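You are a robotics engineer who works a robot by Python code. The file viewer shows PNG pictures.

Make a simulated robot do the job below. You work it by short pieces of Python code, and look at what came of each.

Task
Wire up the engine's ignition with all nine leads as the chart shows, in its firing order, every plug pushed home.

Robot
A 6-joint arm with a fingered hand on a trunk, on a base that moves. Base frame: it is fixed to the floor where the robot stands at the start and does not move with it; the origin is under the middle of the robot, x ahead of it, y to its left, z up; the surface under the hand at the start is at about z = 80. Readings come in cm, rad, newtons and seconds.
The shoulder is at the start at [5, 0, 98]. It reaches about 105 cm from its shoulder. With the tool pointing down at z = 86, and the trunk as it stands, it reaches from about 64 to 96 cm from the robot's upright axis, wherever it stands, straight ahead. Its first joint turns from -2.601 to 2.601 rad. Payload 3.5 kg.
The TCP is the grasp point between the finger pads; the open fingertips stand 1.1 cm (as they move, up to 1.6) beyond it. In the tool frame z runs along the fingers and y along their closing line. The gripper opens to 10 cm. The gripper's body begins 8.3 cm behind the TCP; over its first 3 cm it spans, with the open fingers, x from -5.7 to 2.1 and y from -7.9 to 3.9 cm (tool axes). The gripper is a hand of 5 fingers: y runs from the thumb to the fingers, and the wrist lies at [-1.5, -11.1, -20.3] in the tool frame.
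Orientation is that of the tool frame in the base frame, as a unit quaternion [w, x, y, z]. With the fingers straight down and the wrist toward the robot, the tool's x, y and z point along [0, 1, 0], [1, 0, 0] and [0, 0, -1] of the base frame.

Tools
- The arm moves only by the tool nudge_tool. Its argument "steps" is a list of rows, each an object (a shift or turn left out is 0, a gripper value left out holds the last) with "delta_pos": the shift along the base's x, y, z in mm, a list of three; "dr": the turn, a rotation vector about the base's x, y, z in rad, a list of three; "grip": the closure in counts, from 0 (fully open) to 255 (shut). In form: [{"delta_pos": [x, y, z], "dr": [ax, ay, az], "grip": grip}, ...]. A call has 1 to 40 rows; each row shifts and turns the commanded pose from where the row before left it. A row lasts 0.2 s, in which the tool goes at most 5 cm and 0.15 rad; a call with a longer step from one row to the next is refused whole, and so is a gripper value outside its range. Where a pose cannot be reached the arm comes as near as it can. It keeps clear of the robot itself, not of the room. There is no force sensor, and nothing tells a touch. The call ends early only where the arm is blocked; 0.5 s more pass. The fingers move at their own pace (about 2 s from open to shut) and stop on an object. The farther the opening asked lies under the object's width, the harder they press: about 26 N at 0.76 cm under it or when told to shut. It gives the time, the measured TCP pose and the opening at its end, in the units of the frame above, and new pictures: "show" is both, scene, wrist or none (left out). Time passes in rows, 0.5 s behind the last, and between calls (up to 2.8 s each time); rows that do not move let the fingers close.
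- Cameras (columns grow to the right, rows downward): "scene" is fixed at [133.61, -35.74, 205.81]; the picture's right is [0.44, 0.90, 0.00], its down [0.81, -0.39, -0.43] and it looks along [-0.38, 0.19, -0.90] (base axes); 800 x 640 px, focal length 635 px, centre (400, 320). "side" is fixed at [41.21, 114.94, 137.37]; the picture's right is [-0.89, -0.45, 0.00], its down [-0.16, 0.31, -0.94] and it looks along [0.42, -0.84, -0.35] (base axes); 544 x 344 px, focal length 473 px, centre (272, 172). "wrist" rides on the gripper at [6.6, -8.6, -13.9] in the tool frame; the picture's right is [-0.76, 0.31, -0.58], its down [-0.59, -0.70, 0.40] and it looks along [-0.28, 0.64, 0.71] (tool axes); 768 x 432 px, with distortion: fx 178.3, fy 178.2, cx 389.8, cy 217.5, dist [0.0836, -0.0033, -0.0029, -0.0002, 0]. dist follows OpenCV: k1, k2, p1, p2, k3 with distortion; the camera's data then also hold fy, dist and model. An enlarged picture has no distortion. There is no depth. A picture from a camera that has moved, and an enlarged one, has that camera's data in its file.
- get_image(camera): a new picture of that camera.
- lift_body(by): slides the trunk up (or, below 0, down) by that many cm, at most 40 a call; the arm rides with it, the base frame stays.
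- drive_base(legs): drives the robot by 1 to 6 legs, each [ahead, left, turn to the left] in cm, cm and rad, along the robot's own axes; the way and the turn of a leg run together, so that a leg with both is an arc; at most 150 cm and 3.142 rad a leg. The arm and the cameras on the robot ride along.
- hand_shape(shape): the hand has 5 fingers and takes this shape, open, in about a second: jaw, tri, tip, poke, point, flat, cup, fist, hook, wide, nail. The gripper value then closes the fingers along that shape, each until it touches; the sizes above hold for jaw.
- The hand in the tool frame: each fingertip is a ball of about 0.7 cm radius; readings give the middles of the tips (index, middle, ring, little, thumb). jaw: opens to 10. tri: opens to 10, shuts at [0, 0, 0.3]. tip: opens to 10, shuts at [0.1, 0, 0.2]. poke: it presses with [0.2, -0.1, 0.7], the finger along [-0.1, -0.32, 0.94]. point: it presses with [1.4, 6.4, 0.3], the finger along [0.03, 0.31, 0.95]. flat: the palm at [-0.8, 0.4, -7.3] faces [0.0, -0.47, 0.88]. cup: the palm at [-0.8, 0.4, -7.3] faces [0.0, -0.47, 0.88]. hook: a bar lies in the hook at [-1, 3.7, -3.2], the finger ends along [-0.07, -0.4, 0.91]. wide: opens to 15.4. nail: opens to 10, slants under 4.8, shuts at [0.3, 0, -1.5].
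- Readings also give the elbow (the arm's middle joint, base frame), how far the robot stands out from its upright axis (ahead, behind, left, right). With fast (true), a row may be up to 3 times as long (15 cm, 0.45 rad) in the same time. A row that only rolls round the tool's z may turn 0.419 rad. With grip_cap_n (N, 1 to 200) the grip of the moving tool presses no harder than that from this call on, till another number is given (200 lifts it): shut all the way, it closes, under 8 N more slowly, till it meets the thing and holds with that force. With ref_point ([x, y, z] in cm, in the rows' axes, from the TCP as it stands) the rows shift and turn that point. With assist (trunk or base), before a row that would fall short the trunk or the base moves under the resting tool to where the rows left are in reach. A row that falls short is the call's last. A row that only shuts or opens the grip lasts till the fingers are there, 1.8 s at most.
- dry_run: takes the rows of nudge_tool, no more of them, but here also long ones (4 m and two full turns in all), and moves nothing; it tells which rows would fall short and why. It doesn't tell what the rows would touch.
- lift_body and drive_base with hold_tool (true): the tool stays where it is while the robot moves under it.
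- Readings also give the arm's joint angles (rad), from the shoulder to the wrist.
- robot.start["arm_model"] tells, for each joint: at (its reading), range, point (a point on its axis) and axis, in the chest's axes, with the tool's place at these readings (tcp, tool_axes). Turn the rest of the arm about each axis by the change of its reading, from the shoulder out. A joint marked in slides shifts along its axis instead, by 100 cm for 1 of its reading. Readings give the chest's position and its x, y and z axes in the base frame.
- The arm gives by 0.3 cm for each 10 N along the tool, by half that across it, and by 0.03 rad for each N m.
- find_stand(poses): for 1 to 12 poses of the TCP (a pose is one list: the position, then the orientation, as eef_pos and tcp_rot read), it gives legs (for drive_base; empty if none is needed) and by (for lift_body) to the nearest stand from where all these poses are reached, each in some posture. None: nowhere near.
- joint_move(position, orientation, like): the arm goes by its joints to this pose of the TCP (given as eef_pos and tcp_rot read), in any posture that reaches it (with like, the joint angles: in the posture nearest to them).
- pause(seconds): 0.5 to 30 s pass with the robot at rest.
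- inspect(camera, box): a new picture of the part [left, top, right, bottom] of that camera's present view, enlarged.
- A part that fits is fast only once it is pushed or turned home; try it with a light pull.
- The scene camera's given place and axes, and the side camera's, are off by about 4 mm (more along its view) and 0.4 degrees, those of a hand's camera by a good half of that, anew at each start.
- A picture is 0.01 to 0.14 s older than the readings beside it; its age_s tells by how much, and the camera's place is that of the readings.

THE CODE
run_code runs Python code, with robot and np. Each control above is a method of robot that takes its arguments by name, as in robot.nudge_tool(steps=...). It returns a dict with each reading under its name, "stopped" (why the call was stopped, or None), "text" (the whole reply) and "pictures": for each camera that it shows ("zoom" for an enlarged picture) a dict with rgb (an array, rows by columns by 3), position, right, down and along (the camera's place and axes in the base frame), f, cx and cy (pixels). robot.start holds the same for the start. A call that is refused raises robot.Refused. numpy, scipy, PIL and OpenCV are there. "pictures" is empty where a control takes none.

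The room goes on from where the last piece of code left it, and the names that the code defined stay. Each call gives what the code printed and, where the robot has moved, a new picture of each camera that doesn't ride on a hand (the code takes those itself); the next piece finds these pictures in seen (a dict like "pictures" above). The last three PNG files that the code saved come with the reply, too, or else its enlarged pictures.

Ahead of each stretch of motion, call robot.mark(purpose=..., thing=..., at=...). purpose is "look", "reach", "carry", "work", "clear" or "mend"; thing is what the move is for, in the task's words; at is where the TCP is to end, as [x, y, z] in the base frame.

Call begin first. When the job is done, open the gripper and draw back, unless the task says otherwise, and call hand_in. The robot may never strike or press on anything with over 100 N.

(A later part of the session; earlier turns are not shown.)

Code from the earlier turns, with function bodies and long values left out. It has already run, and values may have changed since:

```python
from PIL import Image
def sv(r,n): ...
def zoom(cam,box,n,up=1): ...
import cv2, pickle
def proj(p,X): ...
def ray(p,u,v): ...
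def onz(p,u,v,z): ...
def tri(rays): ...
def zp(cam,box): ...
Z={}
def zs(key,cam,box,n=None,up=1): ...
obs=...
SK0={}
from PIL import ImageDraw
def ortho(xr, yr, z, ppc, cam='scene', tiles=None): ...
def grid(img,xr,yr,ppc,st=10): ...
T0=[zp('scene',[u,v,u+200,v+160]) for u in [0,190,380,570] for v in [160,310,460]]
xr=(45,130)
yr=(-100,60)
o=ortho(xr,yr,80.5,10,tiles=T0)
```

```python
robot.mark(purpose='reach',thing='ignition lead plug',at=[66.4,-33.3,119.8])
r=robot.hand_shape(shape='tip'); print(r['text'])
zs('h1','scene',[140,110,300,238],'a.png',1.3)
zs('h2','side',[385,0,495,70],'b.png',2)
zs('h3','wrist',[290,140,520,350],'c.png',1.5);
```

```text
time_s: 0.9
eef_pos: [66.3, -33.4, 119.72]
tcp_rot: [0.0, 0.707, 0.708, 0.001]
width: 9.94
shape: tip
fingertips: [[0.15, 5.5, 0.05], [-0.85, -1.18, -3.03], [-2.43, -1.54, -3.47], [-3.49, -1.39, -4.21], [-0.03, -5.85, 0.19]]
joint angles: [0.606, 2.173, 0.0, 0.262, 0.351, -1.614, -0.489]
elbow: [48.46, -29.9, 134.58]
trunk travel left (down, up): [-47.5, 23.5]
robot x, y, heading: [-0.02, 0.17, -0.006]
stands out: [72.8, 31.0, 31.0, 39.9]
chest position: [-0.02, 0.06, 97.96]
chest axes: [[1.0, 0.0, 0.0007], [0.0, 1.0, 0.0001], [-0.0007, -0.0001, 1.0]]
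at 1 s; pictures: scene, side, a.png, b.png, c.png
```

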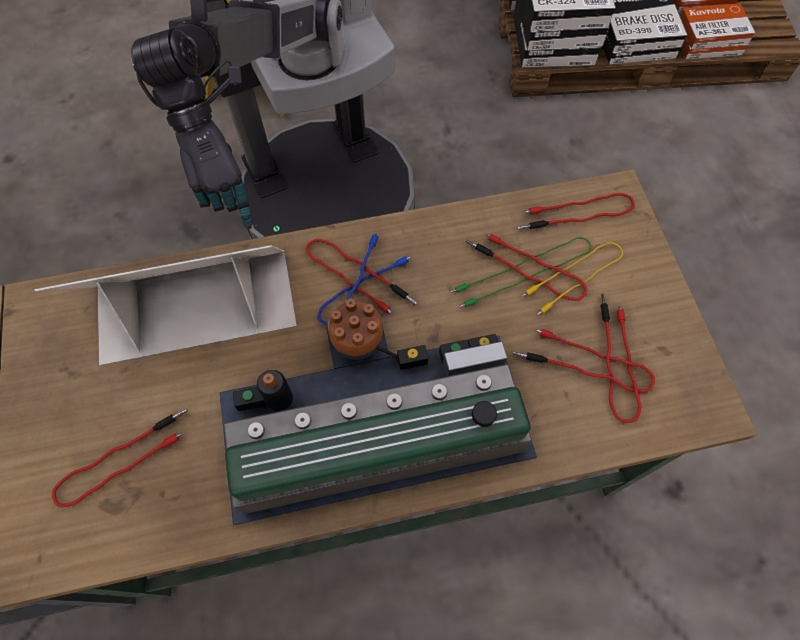

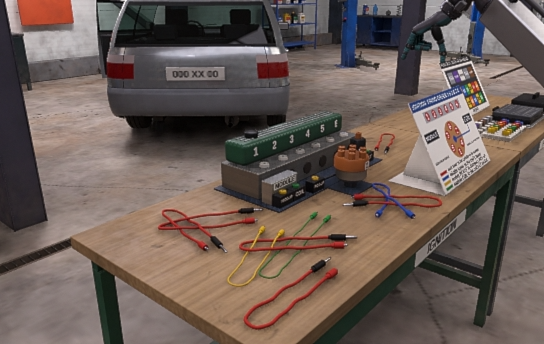

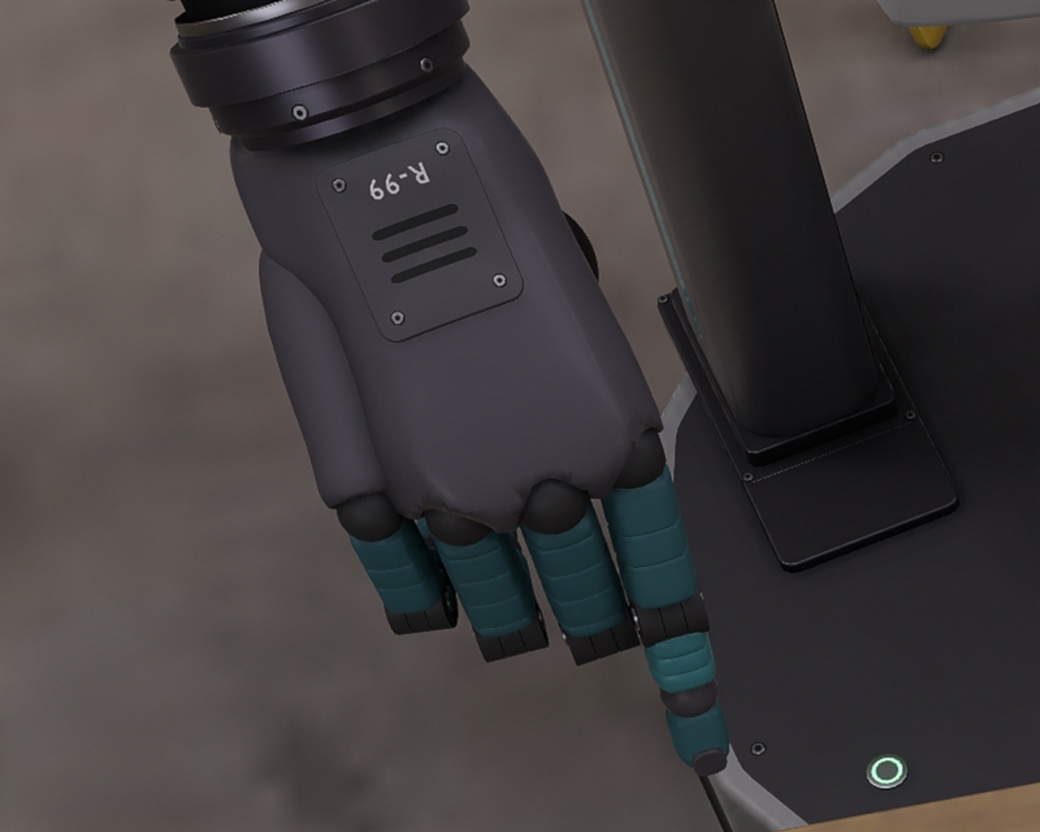

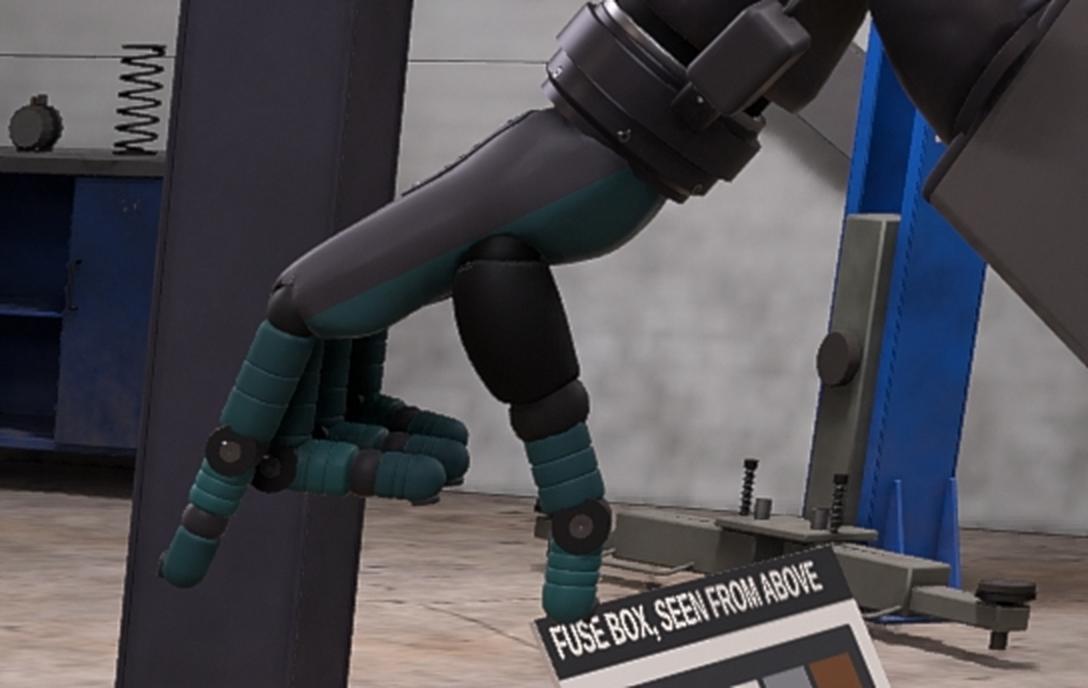

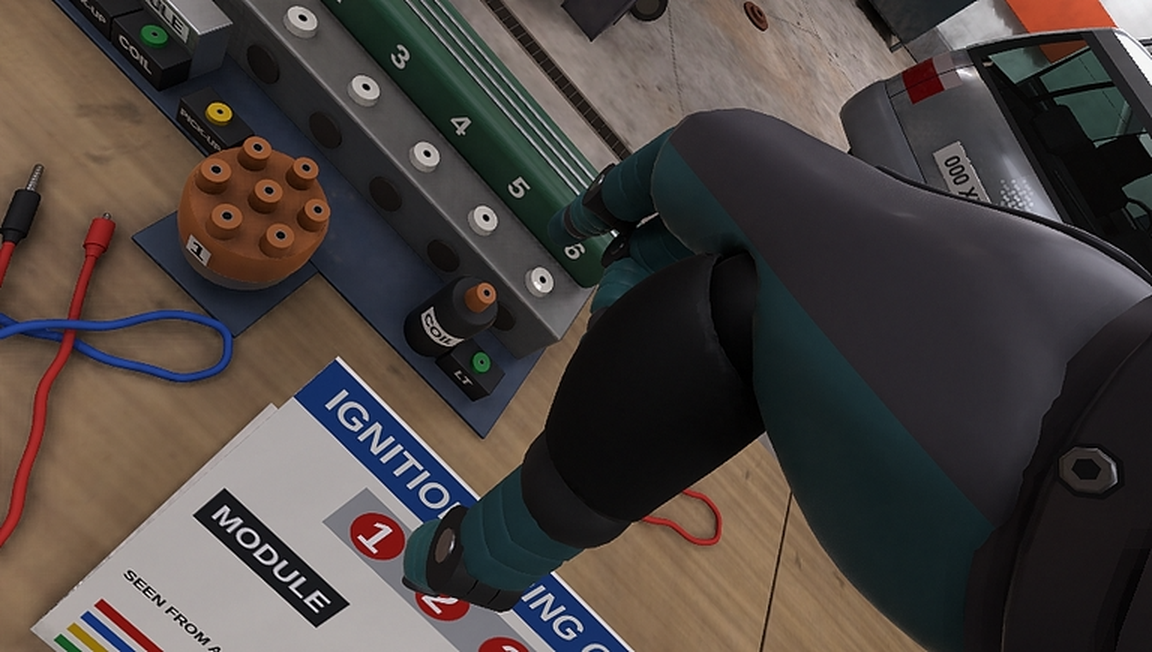

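```python
zs('e1','side',[210,105,350,215],'a.png',2)
zs('e2','side',[380,85,500,200],'b.png',2)
zs('e3','scene',[20,225,310,400],'c.png',1.5);
```

```text
at 1 s; pictures: a.png, b.png, c.png
```

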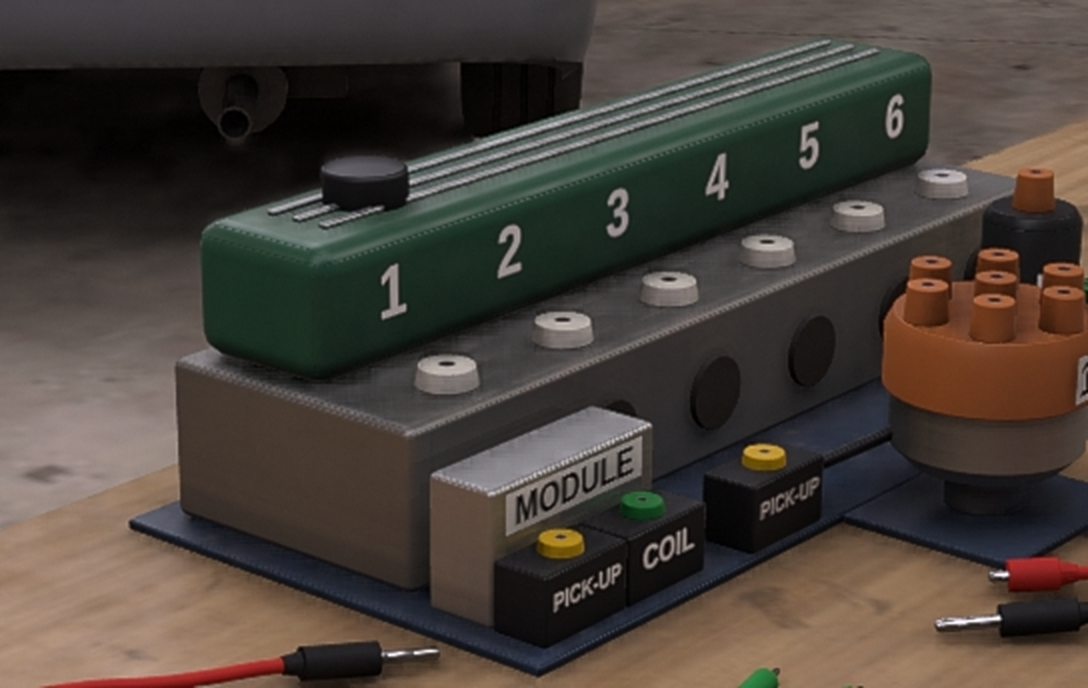

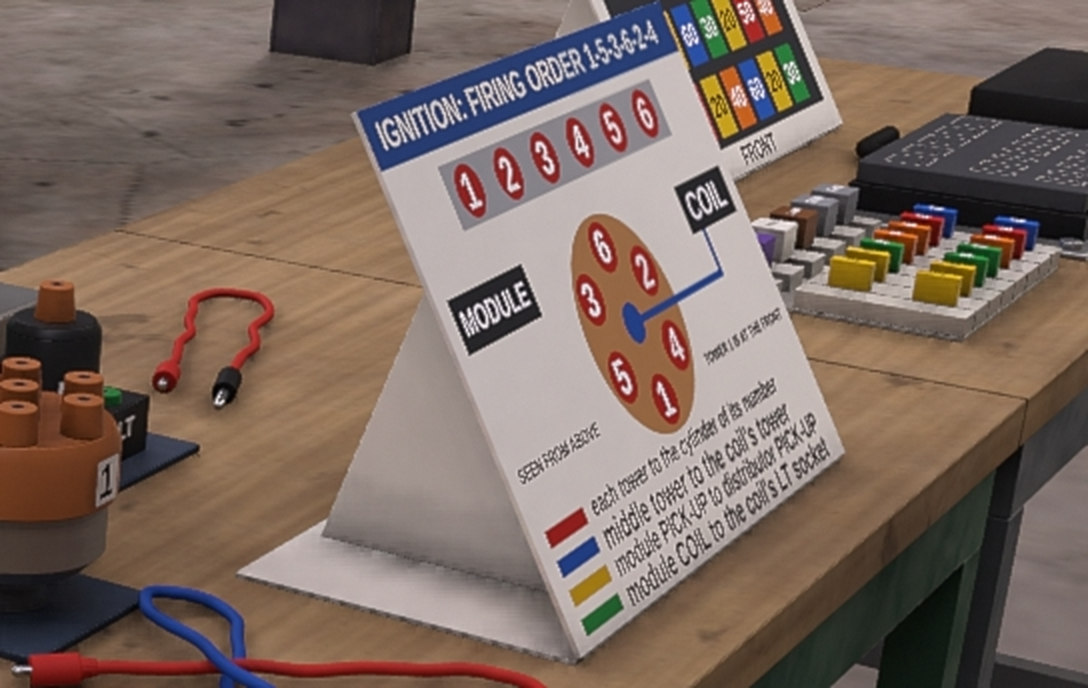

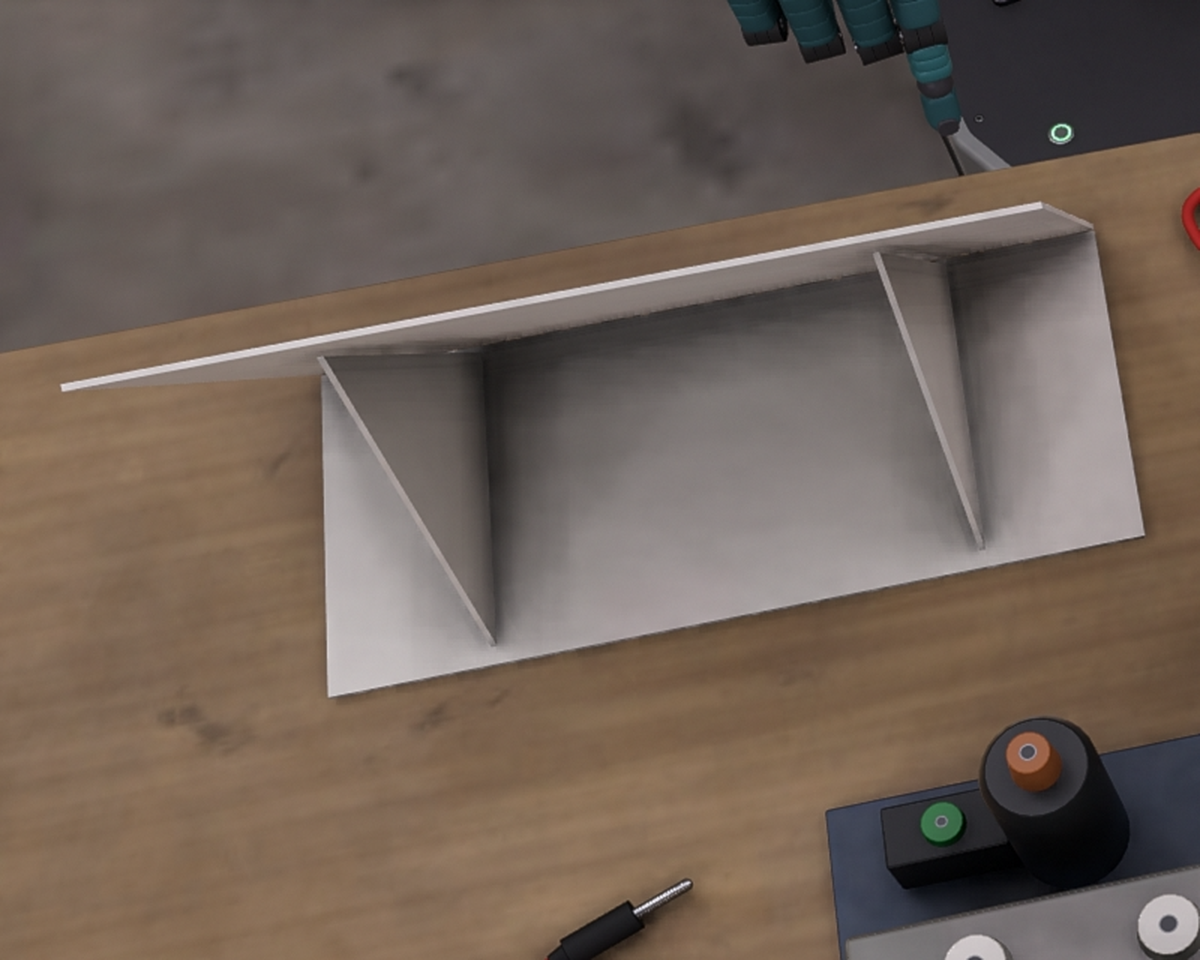

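```python
def T(*o):
    X,res=tri([ray(Z[c],(u+.5)/s,(v+.5)/s) for c,u,v,s in o]); return X,np.round(res,2)
el=SK0['C1']-SK0['C6']; el[2]=0; el/=np.linalg.norm(el); ef=np.array([el[1],-el[0],0]); EO=(SK0['C1']+SK0['C6'])/2; EO[2]=0
print(el,ef,EO,np.degrees(np.arctan2(ef[1],ef[0])))
def E(X): d=np.array(X)-EO; return np.array([d@ef,d@el,d[2]])
for k in SK0: print(k,E(SK0[k]))
zs('e4','scene',[415,325,555,470],'a.png',1.5)
for n,o in {'chartTL':[('e2',357,112,2),('e3',1042,205,1.5)],'chartTR':[('e2',662,3,2),('e3',62,387,1.5)],'chartBaseBL':[('e2',237,574,2),('e3',1144,535,1.5)],
 'chartFL':[('e2',578,660,2),('e3',1094,226,1.5)],
 'modFL':[('e1',492,492,2),('sc2',704,163,1)],'modFR':[('e1',651,423,2),('sc2',361,232,1)],'modBR':[('e1',594,407,2),('sc2',388,332,1)],'modBL':[('e1',431,473,2),('sc2',733,260,1)],
 'blockFL':[('e1',410,435,2),('sc2',740,299,1)],'stripeFL':[('e1',320,226,2),('sc2',740,513,1)],'plateFL':[('e1',540,671,2),('sc2',688,125,1)]}.items():
    X,res=T(*o); print(n,X,E(X),res)
```

```text
[0.237 0.971 0.   ] [ 0.971 -0.237  0.   ] [ 98.561 -25.111   0.   ] -13.729801093985676
T1 [-20.691  -0.157  92.976]
T5 [-18.798   3.123  92.971]
T3 [-15.028   3.149  92.955]
T6 [-13.135  -0.117  92.972]
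T2 [-14.98   -3.426  93.022]
T4 [-18.775  -3.401  93.033]
TC [-16.9    -0.159  92.986]
DP [-10.636  10.349  85.151]
MC [-9.949 19.227 85.071]
MP [-9.959 25.352 85.049]
C1 [-0.    21.896 90.271]
C2 [ 0.006 13.095 90.303]
C3 [ 0.017  4.341 90.393]
C4 [-0.008 -4.44  90.405]
C5 [ -0.003 -13.183  90.444]
C6 [ -0.    -21.896  90.462]
CT [ -8.445 -17.947  93.1  ]
LT [ -8.943 -23.572  85.369]
chartTL [ 68.23  -30.012 106.89 ] [-28.3  -11.96 106.89] [0.02 0.02]
chartTR [ 58.341 -70.857 106.718] [-28.213 -53.985 106.718] [0.07 0.07]
chartBaseBL [ 72.243 -30.901  80.73 ] [-24.191 -11.871  80.73 ] [0.07 0.07]
chartFL [ 53.757 -26.38   80.967] [-43.222 -11.867  80.967] [0.15 0.15]
modFL [97.124  4.804 87.983] [-8.496 28.719 87.983] [0.04 0.04]
modFR [94.369 -6.677 87.954] [-8.447 16.912 87.954] [0.09 0.09]
modBR [97.834 -7.526 87.906] [-4.879 16.909 87.906] [0.04 0.04]
modBL [100.629   3.956  87.986] [-4.89  28.727 87.986] [0.09 0.09]
blockFL [102.242   3.036  89.254] [-3.104 28.216 89.254] [0.06 0.06]
stripeFL [110.194  -2.815  96.649] [ 6.009 24.419 96.649] [0.1 0.1]
plateFL [93.415  7.418 81.   ] [-12.719  30.377  81.   ] [0.03 0.03]
at 1 s; pictures: a.png
```

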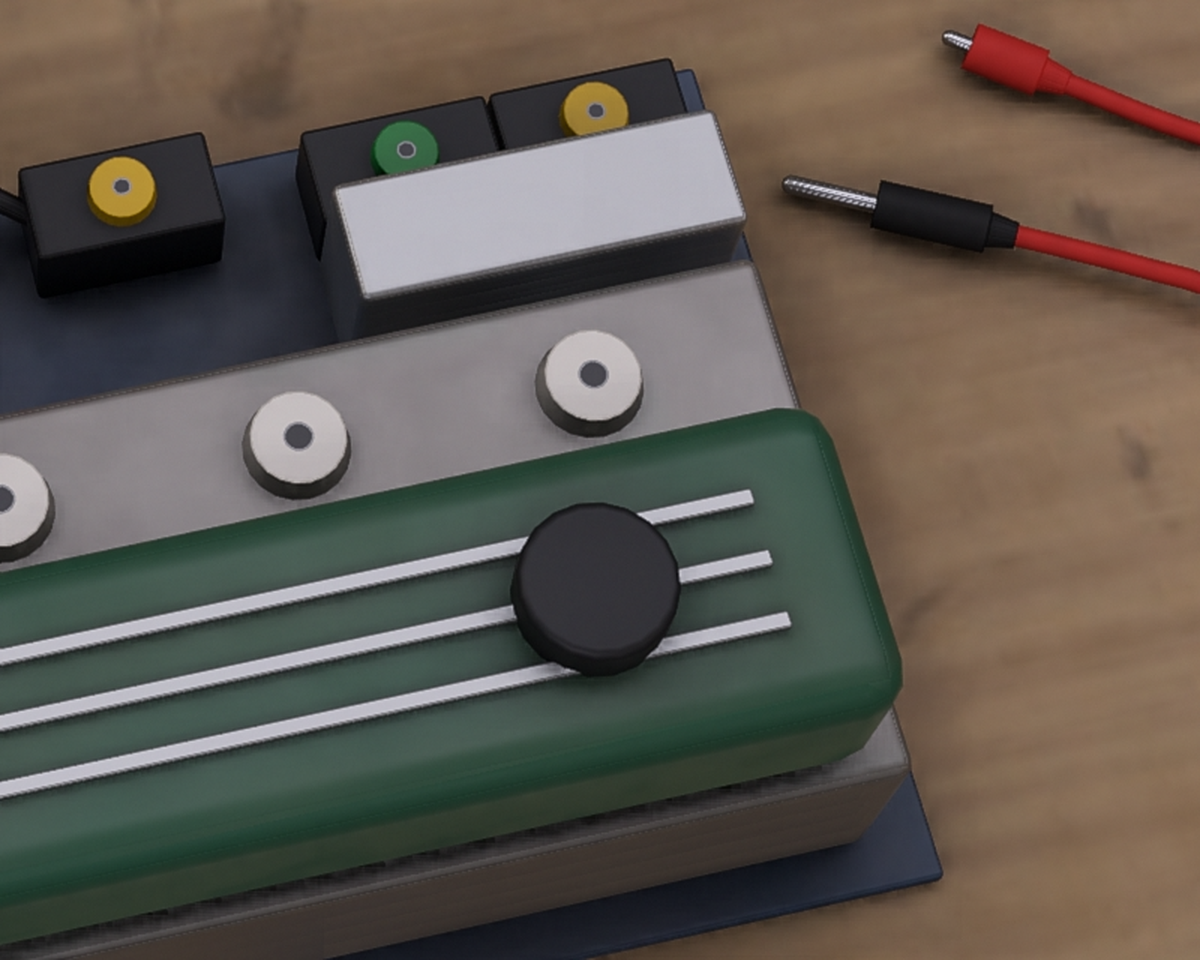

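```python
from scipy.spatial.transform import Rotation as Rot
def q2R(q): return Rot.from_quat([q[1],q[2],q[3],q[0]]).as_matrix()
def R2q(R): q=Rot.from_matrix(R).as_quat(); return [q[3],q[0],q[1],q[2]]
last=r
P0=np.array(r['eef_pos']);R0=q2R(r['tcp_rot'])
def ony(p,u,v,xt):
    o,d=ray(p,u,v); n=R0[:,0]; t=((P0+xt*n-o)@n)/(d@n); return R0.T@(o+t*d-P0)
for n,(u,v,xt) in dict(itip=(182,563,.15),idip=(205,520,.3),ipip=(231,451,.6),imcp=(290,308,1.0),mpip=(270,467,-1.2),mtip=(420,478,-.85),ttip=(568,597,0),tip_=(579,524,0),tmcp=(548,412,0),tbase=(503,265,0),fl=(650,110,-1.5),cam=(700,105,6.6),cam2=(790,25,6.6)).items():
    print(n,ony(Z['h2'],u/2,v/2,xt))
print(R0.T@(Z['h3']['position']-P0))
zs('a1','scene',[120,0,420,240],'a.png',1.5)
zs('a2','side',[385,0,544,100],'b.png',2);
```

```text
itip [ 0.15   5.62  -0.423]
idip [ 0.3    5.021 -1.758]
ipip [ 0.6    4.386 -3.859]
imcp [ 1.     2.995 -8.09 ]
mpip [-1.2    3.523 -3.272]
mtip [-0.85  -0.998 -3.187]
ttip [-0.    -5.772 -0.038]
tip_ [-0.    -5.825 -2.163]
tmcp [-0.    -4.564 -5.322]
tbase [-0.    -2.803 -9.426]
fl [ -1.5    -6.164 -13.747]
cam [  6.6    -8.453 -14.096]
cam2 [  6.6   -10.481 -16.165]
[  6.442  -8.721 -13.793]
at 1 s; pictures: a.png, b.png
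```

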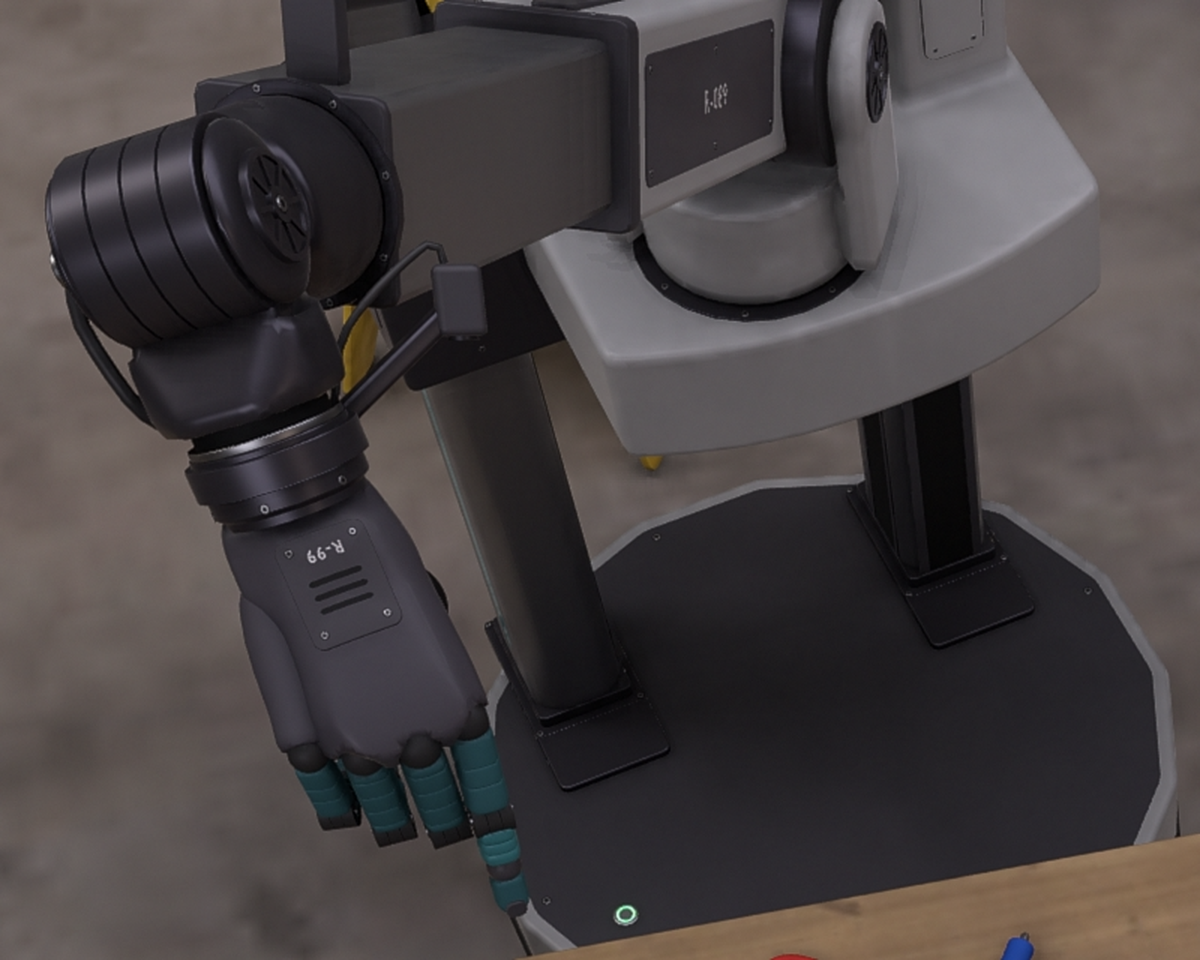

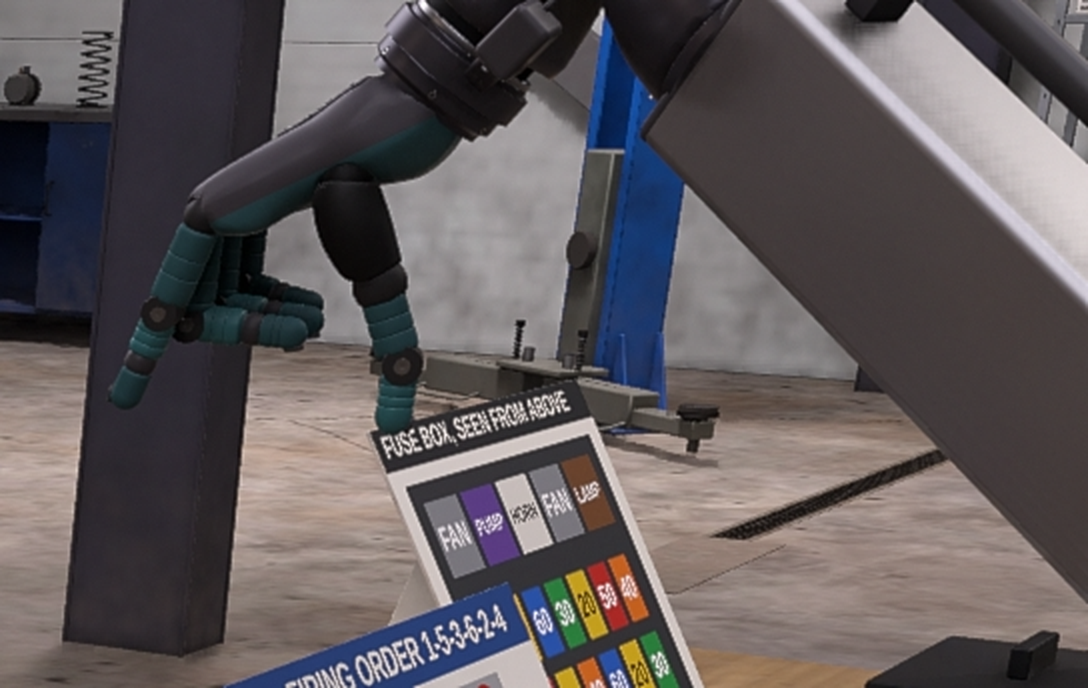

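```python
lib=r'''
import numpy as np, cv2
from scipy.spatial.transform import Rotation as Rot
from PIL import Image, ImageDraw
Zv=np.array([0,0,1.])
def unit(v): v=np.array(v,float); return v/np.linalg.norm(v)
def rv(v): return Rot.from_rotvec(v).as_matrix()
def rvec(R): return Rot.from_matrix(R).as_rotvec()
AM=robot.start['arm_model']; A_at=np.array(AM['at']); A_pt=np.array(AM['point']); A_ax=np.array(AM['axis']); A_rng=np.array(AM['range'])
A_R=np.array(AM['tool_axes']).T; A_tcp=np.array(AM['tcp'])
WT=A_R.T@(A_pt[5]-A_tcp); U6=unit(A_R.T@A_ax[6]); SH=np.array([5.07,0.01,0.03])
def fk(q):
    R=np.eye(3);t=np.zeros(3)
    for i in range(7):
        d=q[i]-A_at[i]
        if i==2: continue
        if i==3: t=t+R@(A_ax[i]*100*d); continue
        Ri=rv(unit(A_ax[i])*d); t=t+R@(A_pt[i]-Ri@A_pt[i]); R=R@Ri
    return R@A_tcp+t,R@A_R
def wrap(a): return (a+np.pi)%(2*np.pi)-np.pi
def sang(a,b,n): a=a-n*(a@n); b=b-n*(b@n); return np.arctan2(n@np.cross(a,b),a@b)
_b0=unit(A_ax[4]); _p0=unit(A_ax[5]); _u0=unit(A_ax[6])
def rod(ax,a):
    K=np.array([[0,-ax[2],ax[1]],[ax[2],0,-ax[0]],[-ax[1],ax[0],0]]); return np.eye(3)+np.sin(a)*K+(1-np.cos(a))*K@K
def ik(P,R,st):
    # st=(bx,by,heading,chest z); returns both wrist solutions
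    Rb=rod(Zv,st[2]); Pc=Rb.T@(np.array(P)-np.array([st[0],st[1],st[3]])); Rc=Rb.T@R
    W=Pc+Rc@WT-SH; L=np.linalg.norm(W); b=W/L
    q1=-np.arctan2(b[1],b[0]); q2=np.arcsin(b[2])+np.pi/2; q4=(L-48.0)/100
    R12=rod(-Zv,q1-A_at[0])@rod(unit(A_ax[1]),q2-A_at[1])
    M=R12.T@Rc@A_R.T; u=M@_u0; out=[]
    for s in (-1,1):
        q6=s*np.arccos(np.clip(u@_b0,-1,1)); R6=rod(_p0,q6-A_at[5])
        d5=sang(R6@_u0,u,_b0); R5=rod(_b0,d5); N=(R5@R6).T@M
        d7=sang(_p0,N@_p0,_u0)
        out.append(np.array([q1,q2,0,q4,wrap(A_at[4]+d5),q6,wrap(A_at[6]+d7)]))
    return out
def qmargin(q):
    m=np.minimum(q-A_rng[:,0],A_rng[:,1]-q); m[2]=9; m[3]*=5; return m.min()
# hand capsules in tool frame (a,b,r)
def handcaps(w=2.0):
    y=w/2+0.7
    C=[('idx',(0.1,y,0.2),(0.3,y*0.8+0.75,-1.4),.72),('idx',(0.3,y*0.8+.75,-1.4),(0.6,y*.45+2.0,-3.5),.85),('idx',(0.6,y*.45+2.0,-3.5),(0.9,2.9,-7.9),1.0),
    ('thb',(0,-y,0.3),(0,-y*.8-1.1,-1.7),.78),('thb',(0,-y*.8-1.1,-1.7),(0,-y*.45-2.1,-4.9),1.0),('thb',(0,-y*.4-2.1,-6.0),(0,-2.8,-8.8),1.65),
    ('mid',(-.85,-1.18,-3.03),(-1.2,3.3,-3.1),.8),('mid',(-1.2,3.3,-3.1),(-1.1,3.0,-7.6),.95),
    ('rng',(-2.43,-1.54,-3.47),(-2.9,2.4,-3.8),.8),('rng',(-2.9,2.4,-3.8),(-3.0,2.2,-8.0),.95),
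    ('lit',(-3.49,-1.39,-4.21),(-4.5,1.3,-5.0),.75),('lit',(-4.5,1.3,-5.0),(-4.8,1.1,-8.6),.9),
    ('plm',(0.9,2.6,-8.1),(0,-4.6,-12),1.6),('plm',(-1.1,2.7,-7.9),(-1.5,-4.6,-12),1.6),('plm',(-3,2,-8.2),(-2.5,-4.6,-12),1.6),('plm',(-4.6,1,-8.7),(-3.2,-4.6,-12),1.4),
    ('fln',(-1.5,-6.6,-14.3),(-1.5,-8.5,-16.8),3.9),('wrs',(-1.5,-11.1,-20.3),(-1.5,-11.1,-20.3),5.8),
    ('cam',(6.7,-8.9,-14.4),(6.9,-10.3,-16.2),1.5),('cam',(6.6,-9,-14.5),(1.5,-7.5,-15.5),.6)]
    return C
_hc={}
def handpts(w=2.0):
    w=round(w,1)
    if w not in _hc:
        P=[];Rr=[];N=[]
        for n,a,b,r in handcaps(w):
            a=np.array(a);b=np.array(b);k=max(1,int(np.ceil(np.linalg.norm(b-a)/(0.8*r))))
            for t in np.linspace(0,1,k+1): P.append(a+(b-a)*t);Rr.append(r);N.append(n)
        _hc[w]=(np.array(P),np.array(Rr),np.array(N))
    return _hc[w]
def armpts(P,R,st,w=2.0):
    hp,hr,hn=handpts(w); X=P+hp@R.T
    S=np.array([st[0]+5.07*np.cos(st[2]),st[1]+5.07*np.sin(st[2]),st[3]]); W=P+R@WT; L=np.linalg.norm(W-S); b=(W-S)/L
    s=unit(np.cross(Zv,b)); u=np.cross(b,s); B=[W-5.5*b]; Br=[4.8]
    for d in np.arange(9,L-5,2.0):
        hw=5.3 if L-d>40 else 6.8
        for a_,c_ in [(-1,-1),(-.5,-1),(0,-1),(.5,-1),(1,-1),(-1,0),(1,0),(-1,-.5),(1,-.5),(-1,1),(1,1)]:
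            B.append(W-d*b+(hw-.8)*(a_*s+c_*u)); Br.append(1.0)
    return np.vstack([X,B]),np.r_[hr,Br],np.r_[hn,['boom']*len(B)]
def Ev(X): d=np.atleast_2d(X)-EO; return np.stack([d@ef,d@el,d[:,2]],-1)
def Wd(f,l,z): return EO+f*ef+l*el+z*Zv
def azd(a): a=np.radians(a); return np.cos(a)*ef+np.sin(a)*el
def sbox(Q,lo,hi):
    c=(np.array(lo)+hi)/2;h=(np.array(hi)-lo)/2;d=np.abs(Q-c)-h
    return np.linalg.norm(np.maximum(d,0),axis=1)+np.minimum(d.max(1),0)
def scyl(Q,c,r,z0,z1):
    d=np.stack([np.hypot(Q[:,0]-c[0],Q[:,1]-c[1])-r,np.abs(Q[:,2]-(z0+z1)/2)-(z1-z0)/2],-1)
    return np.linalg.norm(np.maximum(d,0),axis=1)+np.minimum(d.max(1),0)
def envd(X,plugged=(),table=True,cab=7.5):
    Q=Ev(X); D={}
    if table: D['table']=sbox(Q,(-47,-200,70),(19,72,TZ))
    D['block']=sbox(Q,(-3.1,-28.2,80),(14,28.2,89.3)); D['cover']=sbox(Q,(3.8,-26.2,89),(11.7,26.2,95.8))-.8
    D['oil']=scyl(Q,(7.7,19.7),2.3,95,98.6); D['module']=sbox(Q,(-8.5,16.4,80),(-4.9,28.3,87.9))
    D['boxes']=np.minimum(np.minimum(sbox(Q,(-11.8,16.2,80),(-8.3,28.4,84.4)),sbox(Q,(-12.4,7.3,80),(-8.9,13.4,84.4))),sbox(Q,(-10.7,-26.6,80),(-7.2,-20.5,84.6)))
    D['dist']=scyl(Q,(-16.9,-.15),5.5,80,91.3); D['coil']=scyl(Q,(-8.45,-17.95),2.9,80,91.1)
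    n=unit([-26,0,15]);t=unit([15,0,26]); d=Q-np.array([-43.2,0,80.8]); Q2=np.stack([d@n,d[:,1],d@t],-1)
    D['chart']=np.minimum(sbox(Q2,(-.4,-54.6,0),(.4,-12,30.2)),sbox(Q,(-43.2,-54.6,80),(-24,-12,80.8)))
    n2=unit([17,0,9.5]); D['chart']=np.minimum(D['chart'],np.maximum(np.maximum(sbox(Q,(-43,-47.5,80),(-24.8,-18.5,98)),(Q-np.array([-24.8,0,80.5]))@n2),Q2[:,0]))
    for k,s in SK.items():
        e=Ev(s)[0]; r=1.4 if k in('C1','C2','C3','C4','C5','C6') else .95
        D['s'+k]=scyl(Q,e,r,e[2]-2,e[2])
        if k in plugged:
            L=5 if r>1 else 3.4
            D['p'+k]=np.minimum(scyl(Q,e,.9,e[2],e[2]+L-1),scyl(Q,e,.45,e[2],e[2]+L+cab-3.4))
    return D
def clear(P,R,st,plugged=(),w=2.6,skip=(),table=True,tips=True):
    X,r,n=armpts(np.array(P),R,st,w); D=envd(X,plugged,table); best=(99,'','')
    for k,d in D.items():
        if k in skip: continue
        d=d-r
        if not tips: d=np.where(np.linalg.norm(X-P,axis=1)<w/2+1.9,99,d)
        i=d.argmin()
        if d[i]<best[0]: best=(round(float(d[i]),2),k,str(n[i]))
    return best
def atool(fam,th): th=np.radians(th); return np.array([np.cos(th)*(1 if fam=='A' else -1),0,np.sin(th)])
def Rpick(a,fam,th):
    a=unit(a); s=unit(np.cross(Zv,a)); up=np.cross(a,s); t=np.radians(th)
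    z=-np.cos(t)*up+np.sin(t)*a; x=(np.sin(t)*up+np.cos(t)*a)*(1 if fam=='A' else -1)
    return np.stack([x,np.cross(z,x),z],1)
def Rins(h,at):
    # at: plug axis in the tool frame; h: azimuth (engine frame, deg) of the tool z
    at=unit(at); hz=unit(Zv-at*at[2]); H=azd(h)
    return np.stack([-Zv,H,np.cross(-Zv,H)],1)@np.stack([at,hz,np.cross(at,hz)],1).T
def stand(f,l,z=121.4,hd=0.0): X=Wd(f,l,0); return (X[0],X[1],hd,z)
'''
open('lib.py','w').write(lib); exec(lib)
SK={k:v.copy() for k,v in SK0.items()}; TZ=80.3
def getst(r):
    c=r['chest position']; ax=np.array(r['chest axes']); return (c[0],c[1],float(np.arctan2(ax[0][1],ax[0][0])),c[2])
st=getst(last); print(ik(P0,R0,st),last['joint angles'])
for s in ik(Wd(-10,20,87),Rins(0,atool('B',50)),stand(-82,10)):
    print(s,fk(s)[0]+np.array(stand(-82,10))[[0,1,3]]-Wd(-10,20,87),np.linalg.norm(rvec(fk(s)[1]@Rins(0,atool('B',50)).T)))
def drawsph(p,X,r,up=1.5,n='a.png'):
    im=Image.fromarray(p['rgb']).resize((int(p['rgb'].shape[1]*up),int(p['rgb'].shape[0]*up)),Image.LANCZOS); d=ImageDraw.Draw(im)
    uv=proj(p,X)*up; z=(X-p['position'])@p['along']
    for (u,v),zz,rr in zip(uv,z,r):
        k=rr*p['f']*up/zz; d.ellipse([u-k,v-k,u+k,v+k],outline=(255,255,0))
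    im.save(n)
X,rr,n=armpts(P0,R0,st,9.9); drawsph(Z['a1'],X,rr,1.5,'a.png'); drawsph(Z['a2'],X,rr,2,'b.png')
print(Z['h3']['position'],Z['w1']['position'])
```

```text
[array([ 0.61 ,  2.173,  0.   ,  0.262,  0.355, -1.616, -0.492]), array([ 0.61 ,  2.173,  0.   ,  0.262, -2.787,  1.616,  2.649])] [0.606, 2.173, 0.0, 0.262, 0.351, -1.614, -0.489]
[-0.12   1.233  0.     0.119 -0.99  -1.097  2.594] [-0.028  0.01  -0.06 ] 0.0005017369276577637
[-0.12   1.233  0.     0.119  2.152  1.097 -0.547] [-0.029 -0.    -0.056] 0.000506247896176276
[ 57.55 -26.99 133.51] [ 57.56 -26.94 133.5 ]
at 1 s; pictures: a.png, b.png
```

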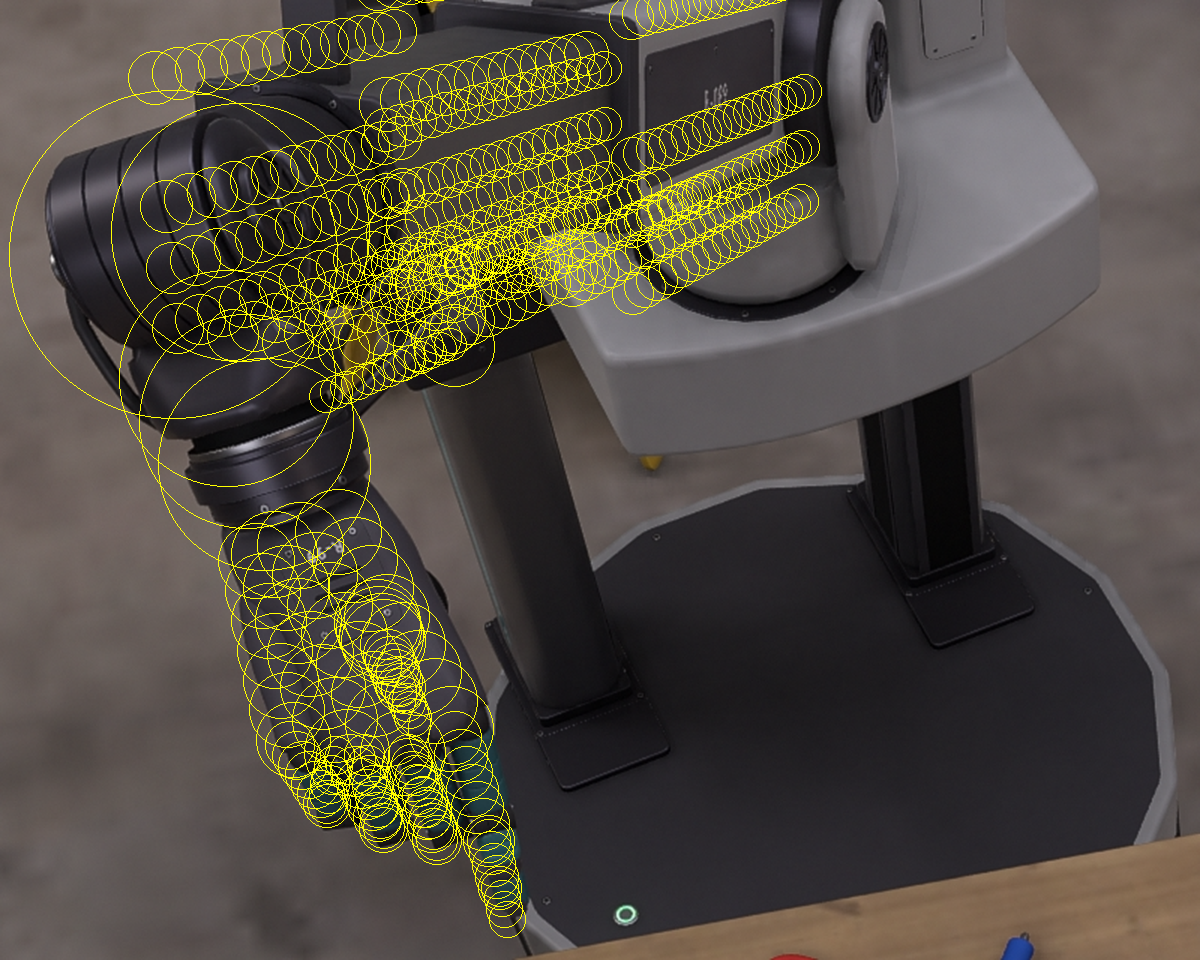

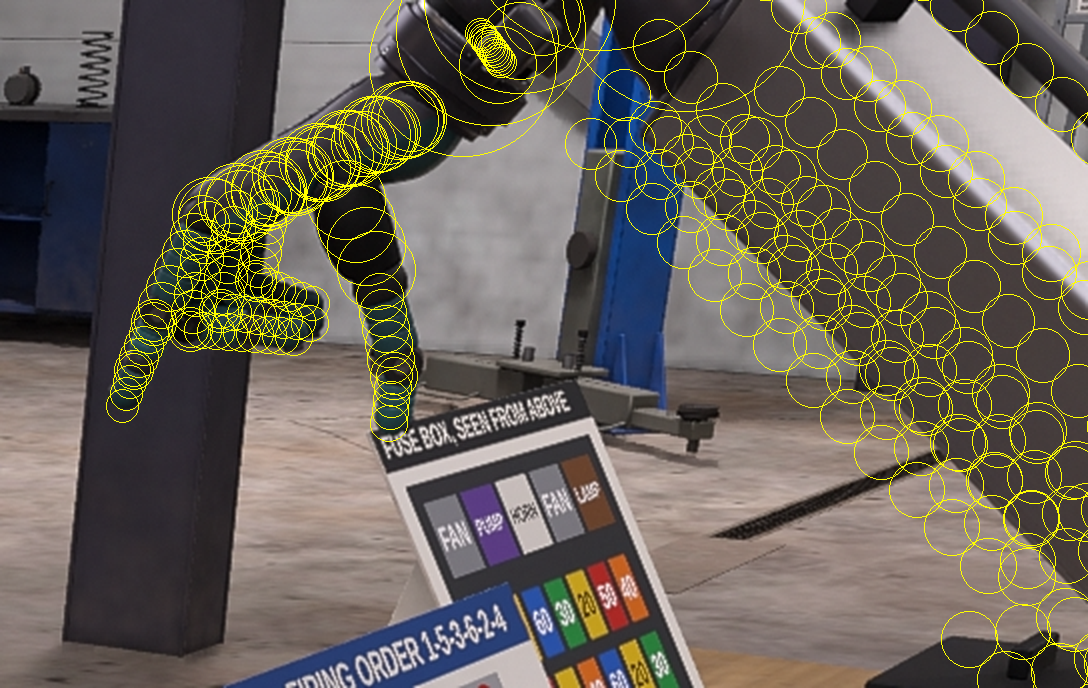

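```python
lib=lib.replace("hw=5.3 if L-d>40 else 6.8","hw=4.4 if L-d>40 else 6.2"); open('lib.py','w').write(lib); exec(lib)
def gh(k): return 2.8 if k in('C1','C2','C3','C4','C5','C6') else 1.5
order=['MP','DP','MC','LT','T6','C6','T2','C2','T3','C3','TC','CT','T4','C4','T5','C5','T1','C1']
for st_ in [stand(-82,10),stand(-82,25)]:
  print(st_)
  for i,k in enumerate(order):
    s=''
    for h in [-60,-45,-30,-15,0,15,30]:
        R=Rins(h,atool('B',50)); P=SK[k]+Zv*gh(k)
        c=clear(P,R,st_,order[:i],skip=('s'+k,),tips=False); q=ik(P,R,st_)
        s+=' | %d: %.1f %s/%s %s'%(h,c[0],c[1],c[2],''.join('-+'[j] for j in (0,1) if qmargin(q[j])>0.05))
    print(k,s)
```

```text
(np.float64(21.27706038720807), np.float64(4.065800574684943), 0.0, 121.4)
MP  | -60: -0.6 module/thb + | -45: -0.3 module/thb + | -30: 0.5 module/thb -+ | -15: 1.2 module/thb -+ | 0: 2.0 module/idx -+ | 15: 1.3 module/idx -+ | 30: 0.6 module/idx -+
DP  | -60: 0.8 pMP/fln + | -45: 1.9 pMP/fln + | -30: 2.6 module/thb -+ | -15: 2.0 dist/mid -+ | 0: 0.8 dist/plm -+ | 15: -0.5 dist/plm -+ | 30: -1.9 dist/plm -+
MC  | -60: -1.6 pMP/thb + | -45: -0.6 pMP/thb + | -30: 0.4 pMP/thb -+ | -15: 1.2 module/thb -+ | 0: 1.9 pMP/thb -+ | 15: 1.3 module/idx -+ | 30: 0.6 module/idx -+
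LT  | -60: -2.2 sCT/thb -+ | -45: -2.0 coil/thb -+ | -30: -1.7 coil/thb -+ | -15: -1.1 coil/thb -+ | 0: -2.5 chart/boom -+ | 15: -5.1 chart/boom - | 30: -4.4 chart/boom -+
T6  | -60: 1.6 sT5/rng -+ | -45: 1.5 sT5/lit -+ | -30: 1.6 sT5/lit -+ | -15: 1.5 sT1/lit -+ | 0: 1.6 sT4/rng -+ | 15: 1.5 sT4/lit -+ | 30: 1.5 sT4/lit 
C6  | -60: 0.4 cover/thb  | -45: 1.1 cover/thb -+ | -30: 1.1 sCT/lit -+ | -15: 2.0 pLT/lit -+ | 0: 1.2 chart/boom -+ | 15: -1.2 chart/boom -+ | 30: -1.1 chart/boom -
T2  | -60: -1.0 pT6/thb -+ | -45: -0.5 pT6/thb -+ | -30: 0.3 pT6/thb -+ | -15: 0.9 pT6/thb -+ | 0: 1.7 pT6/thb -+ | 15: 1.8 sT4/rng  | 30: 1.8 sT4/rng 
C2  | -60: 0.4 cover/thb  | -45: 1.1 cover/thb -+ | -30: 1.9 cover/thb -+ | -15: 2.7 cover/thb -+ | 0: 2.9 pDP/lit -+ | 15: 2.6 cover/idx -+ | 30: 1.9 cover/idx -+
T3  | -60: 2.1 sT5/mid + | -45: 1.8 sT5/rng -+ | -30: 1.6 sT5/rng -+ | -15: 1.7 sT5/rng -+ | 0: 1.6 sT1/rng -+ | 15: 1.1 pT6/idx  | 30: 0.4 pT6/idx 
C3  | -60: 0.1 pC2/plm  | -45: 1.1 cover/thb -+ | -30: 1.9 cover/thb -+ | -15: 2.7 cover/thb -+ | 0: 3.3 pT6/plm -+ | 15: 2.2 pT3/fln -+ | 30: 0.0 pT3/fln -+
TC  | -60: -1.0 pT3/thb + | -45: -0.4 pT3/thb -+ | -30: 0.3 pT3/thb -+ | -15: 0.9 pT3/thb -+ | 0: 1.7 pT3/thb  | 15: 1.1 pT2/idx  | 30: 0.4 pT2/idx 
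CT  | -60: 4.0 coil/rng -+ | -45: 1.9 pT2/fln -+ | -30: 1.3 pT2/fln -+ | -15: 2.8 pT2/fln -+ | 0: 1.9 chart/wrs -+ | 15: -2.0 chart/wrs -+ | 30: -3.0 chart/wrs -
T4  | -60: -1.0 pTC/thb -+ | -45: -0.4 pTC/thb -+ | -30: 0.3 pTC/thb -+ | -15: 1.0 pTC/thb -+ | 0: 1.7 pTC/thb  | 15: 2.4 sT1/thb  | 30: 2.5 sT1/thb 
C4  | -60: 0.1 pC3/plm  | -45: 1.1 cover/thb -+ | -30: 1.9 cover/thb -+ | -15: 2.4 pT6/plm -+ | 0: 0.3 pT6/fln -+ | 15: -1.0 pT6/fln -+ | 30: -0.4 pT2/fln -
T5  | -60: 1.7 pT3/thb + | -45: 2.4 pT3/thb -+ | -30: 2.7 sT1/mid -+ | -15: 2.3 sT1/mid -+ | 0: 1.8 pTC/idx  | 15: 1.1 pTC/idx  | 30: 0.4 pTC/idx 
C5  | -60: 0.1 pC4/plm  | -45: 1.1 cover/thb -+ | -30: 1.9 cover/thb -+ | -15: 1.9 pT6/wrs -+ | 0: 0.8 pCT/plm -+ | 15: -0.4 pCT/plm -+ | 30: -1.4 pCT/plm -
T1  | -60: -1.0 pT5/thb + | -45: -0.4 pT5/thb -+ | -30: 0.3 pT5/thb -+ | -15: 1.0 pT5/thb  | 0: 1.7 pT5/thb  | 15: 1.1 pT4/idx  | 30: 0.4 pT4/idx 
C1  | -60: 0.4 cover/thb  | -45: 1.1 cover/thb  | -30: 1.9 cover/thb -+ | -15: 2.7 cover/thb -+ | 0: 2.4 pMC/lit -+ | 15: 2.6 pMC/lit -+ | 30: 1.9 cover/idx -+
(np.float64(24.837212034316114), np.float64(18.637187614002574), 0.0, 121.4)
MP  | -60: -0.6 module/thb + | -45: -0.3 module/thb + | -30: 0.5 module/thb -+ | -15: 1.2 module/thb -+ | 0: 2.0 module/idx -+ | 15: 1.3 module/idx -+ | 30: 0.6 module/idx -+
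DP  | -60: 0.8 pMP/fln + | -45: 1.9 pMP/fln -+ | -30: 2.6 module/thb -+ | -15: 2.0 dist/mid -+ | 0: 0.8 dist/plm -+ | 15: -0.5 dist/plm -+ | 30: -1.9 dist/plm -
MC  | -60: -1.6 pMP/thb + | -45: -0.6 pMP/thb -+ | -30: 0.4 pMP/thb -+ | -15: 1.2 module/thb -+ | 0: 1.9 pMP/thb -+ | 15: 1.3 module/idx -+ | 30: 0.6 module/idx -+
LT  | -60: -2.2 sCT/thb -+ | -45: -2.0 coil/thb -+ | -30: -1.7 coil/thb -+ | -15: -1.1 coil/thb -+ | 0: -1.4 chart/boom -+ | 15: -4.5 chart/boom - | 30: -5.0 chart/boom -
T6  | -60: 1.6 sT5/rng -+ | -45: 1.5 sT5/lit -+ | -30: 1.6 sT5/lit -+ | -15: 1.5 sT1/lit -+ | 0: 1.6 sT4/rng -+ | 15: 1.5 sT4/lit -+ | 30: 1.5 sT4/lit -
C6  | -60: 0.4 cover/thb  | -45: 1.1 cover/thb  | -30: 1.1 sCT/lit -+ | -15: 2.0 pLT/lit -+ | 0: 1.4 pLT/lit -+ | 15: -0.4 chart/boom - | 30: -1.0 chart/boom -+
T2  | -60: -1.0 pT6/thb -+ | -45: -0.5 pT6/thb -+ | -30: 0.3 pT6/thb -+ | -15: 0.9 pT6/thb -+ | 0: 1.7 pT6/thb -+ | 15: 1.8 sT4/rng - | 30: 1.8 sT4/rng -+
C2  | -60: 0.4 cover/thb  | -45: 1.1 cover/thb -+ | -30: 1.9 cover/thb -+ | -15: 2.7 cover/thb -+ | 0: 2.9 pDP/lit -+ | 15: 2.6 cover/idx -+ | 30: 1.9 cover/idx -
T3  | -60: 2.1 sT5/mid -+ | -45: 1.8 sT5/rng -+ | -30: 1.6 sT5/rng -+ | -15: 1.7 sT5/rng -+ | 0: 1.6 sT1/rng -+ | 15: 1.1 pT6/idx -+ | 30: 0.4 pT6/idx -
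C3  | -60: 0.1 pC2/plm  | -45: 1.1 cover/thb -+ | -30: 1.9 cover/thb -+ | -15: 2.7 cover/thb -+ | 0: 3.3 pT6/plm -+ | 15: 2.2 pT3/fln -+ | 30: 0.0 pT3/fln -
TC  | -60: -1.0 pT3/thb -+ | -45: -0.4 pT3/thb -+ | -30: 0.3 pT3/thb -+ | -15: 0.9 pT3/thb -+ | 0: 1.7 pT3/thb -+ | 15: 1.1 pT2/idx -+ | 30: 0.4 pT2/idx -
CT  | -60: 4.0 coil/rng -+ | -45: 1.9 pT2/fln -+ | -30: 1.3 pT2/fln -+ | -15: 2.8 pT2/fln -+ | 0: 1.9 chart/wrs -+ | 15: -2.0 chart/wrs - | 30: -3.0 chart/wrs -+
T4  | -60: -1.0 pTC/thb -+ | -45: -0.4 pTC/thb -+ | -30: 0.3 pTC/thb -+ | -15: 1.0 pTC/thb -+ | 0: 1.7 pTC/thb -+ | 15: 2.4 sT1/thb  | 30: 2.5 sT1/thb -+
C4  | -60: 0.1 pC3/plm  | -45: 1.1 cover/thb -+ | -30: 1.9 cover/thb -+ | -15: 2.4 pT6/plm -+ | 0: 0.3 pT6/fln -+ | 15: -1.0 pT6/fln -+ | 30: -0.4 pT2/fln -
T5  | -60: 1.7 pT3/thb -+ | -45: 2.4 pT3/thb -+ | -30: 2.7 sT1/mid -+ | -15: 2.3 sT1/mid -+ | 0: 1.8 pTC/idx  | 15: 1.1 pTC/idx  | 30: 0.4 pTC/idx 
C5  | -60: 0.1 pC4/plm  | -45: 1.1 cover/thb -+ | -30: 1.9 cover/thb -+ | -15: 1.9 pT6/wrs -+ | 0: 0.8 pCT/plm -+ | 15: -0.4 pCT/plm - | 30: -1.4 pCT/plm -+
T1  | -60: -1.0 pT5/thb -+ | -45: -0.4 pT5/thb -+ | -30: 0.3 pT5/thb -+ | -15: 1.0 pT5/thb  | 0: 1.7 pT5/thb  | 15: 1.1 pT4/idx  | 30: 0.4 pT4/idx 
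C1  | -60: 0.4 cover/thb  | -45: 1.1 cover/thb -+ | -30: 1.9 cover/thb -+ | -15: 2.7 cover/thb -+ | 0: 2.4 pMC/lit -+ | 15: 2.6 pMC/lit -+ | 30: 1.9 cover/idx -+
at 1 s; pictures: none, as the robot has not moved
```

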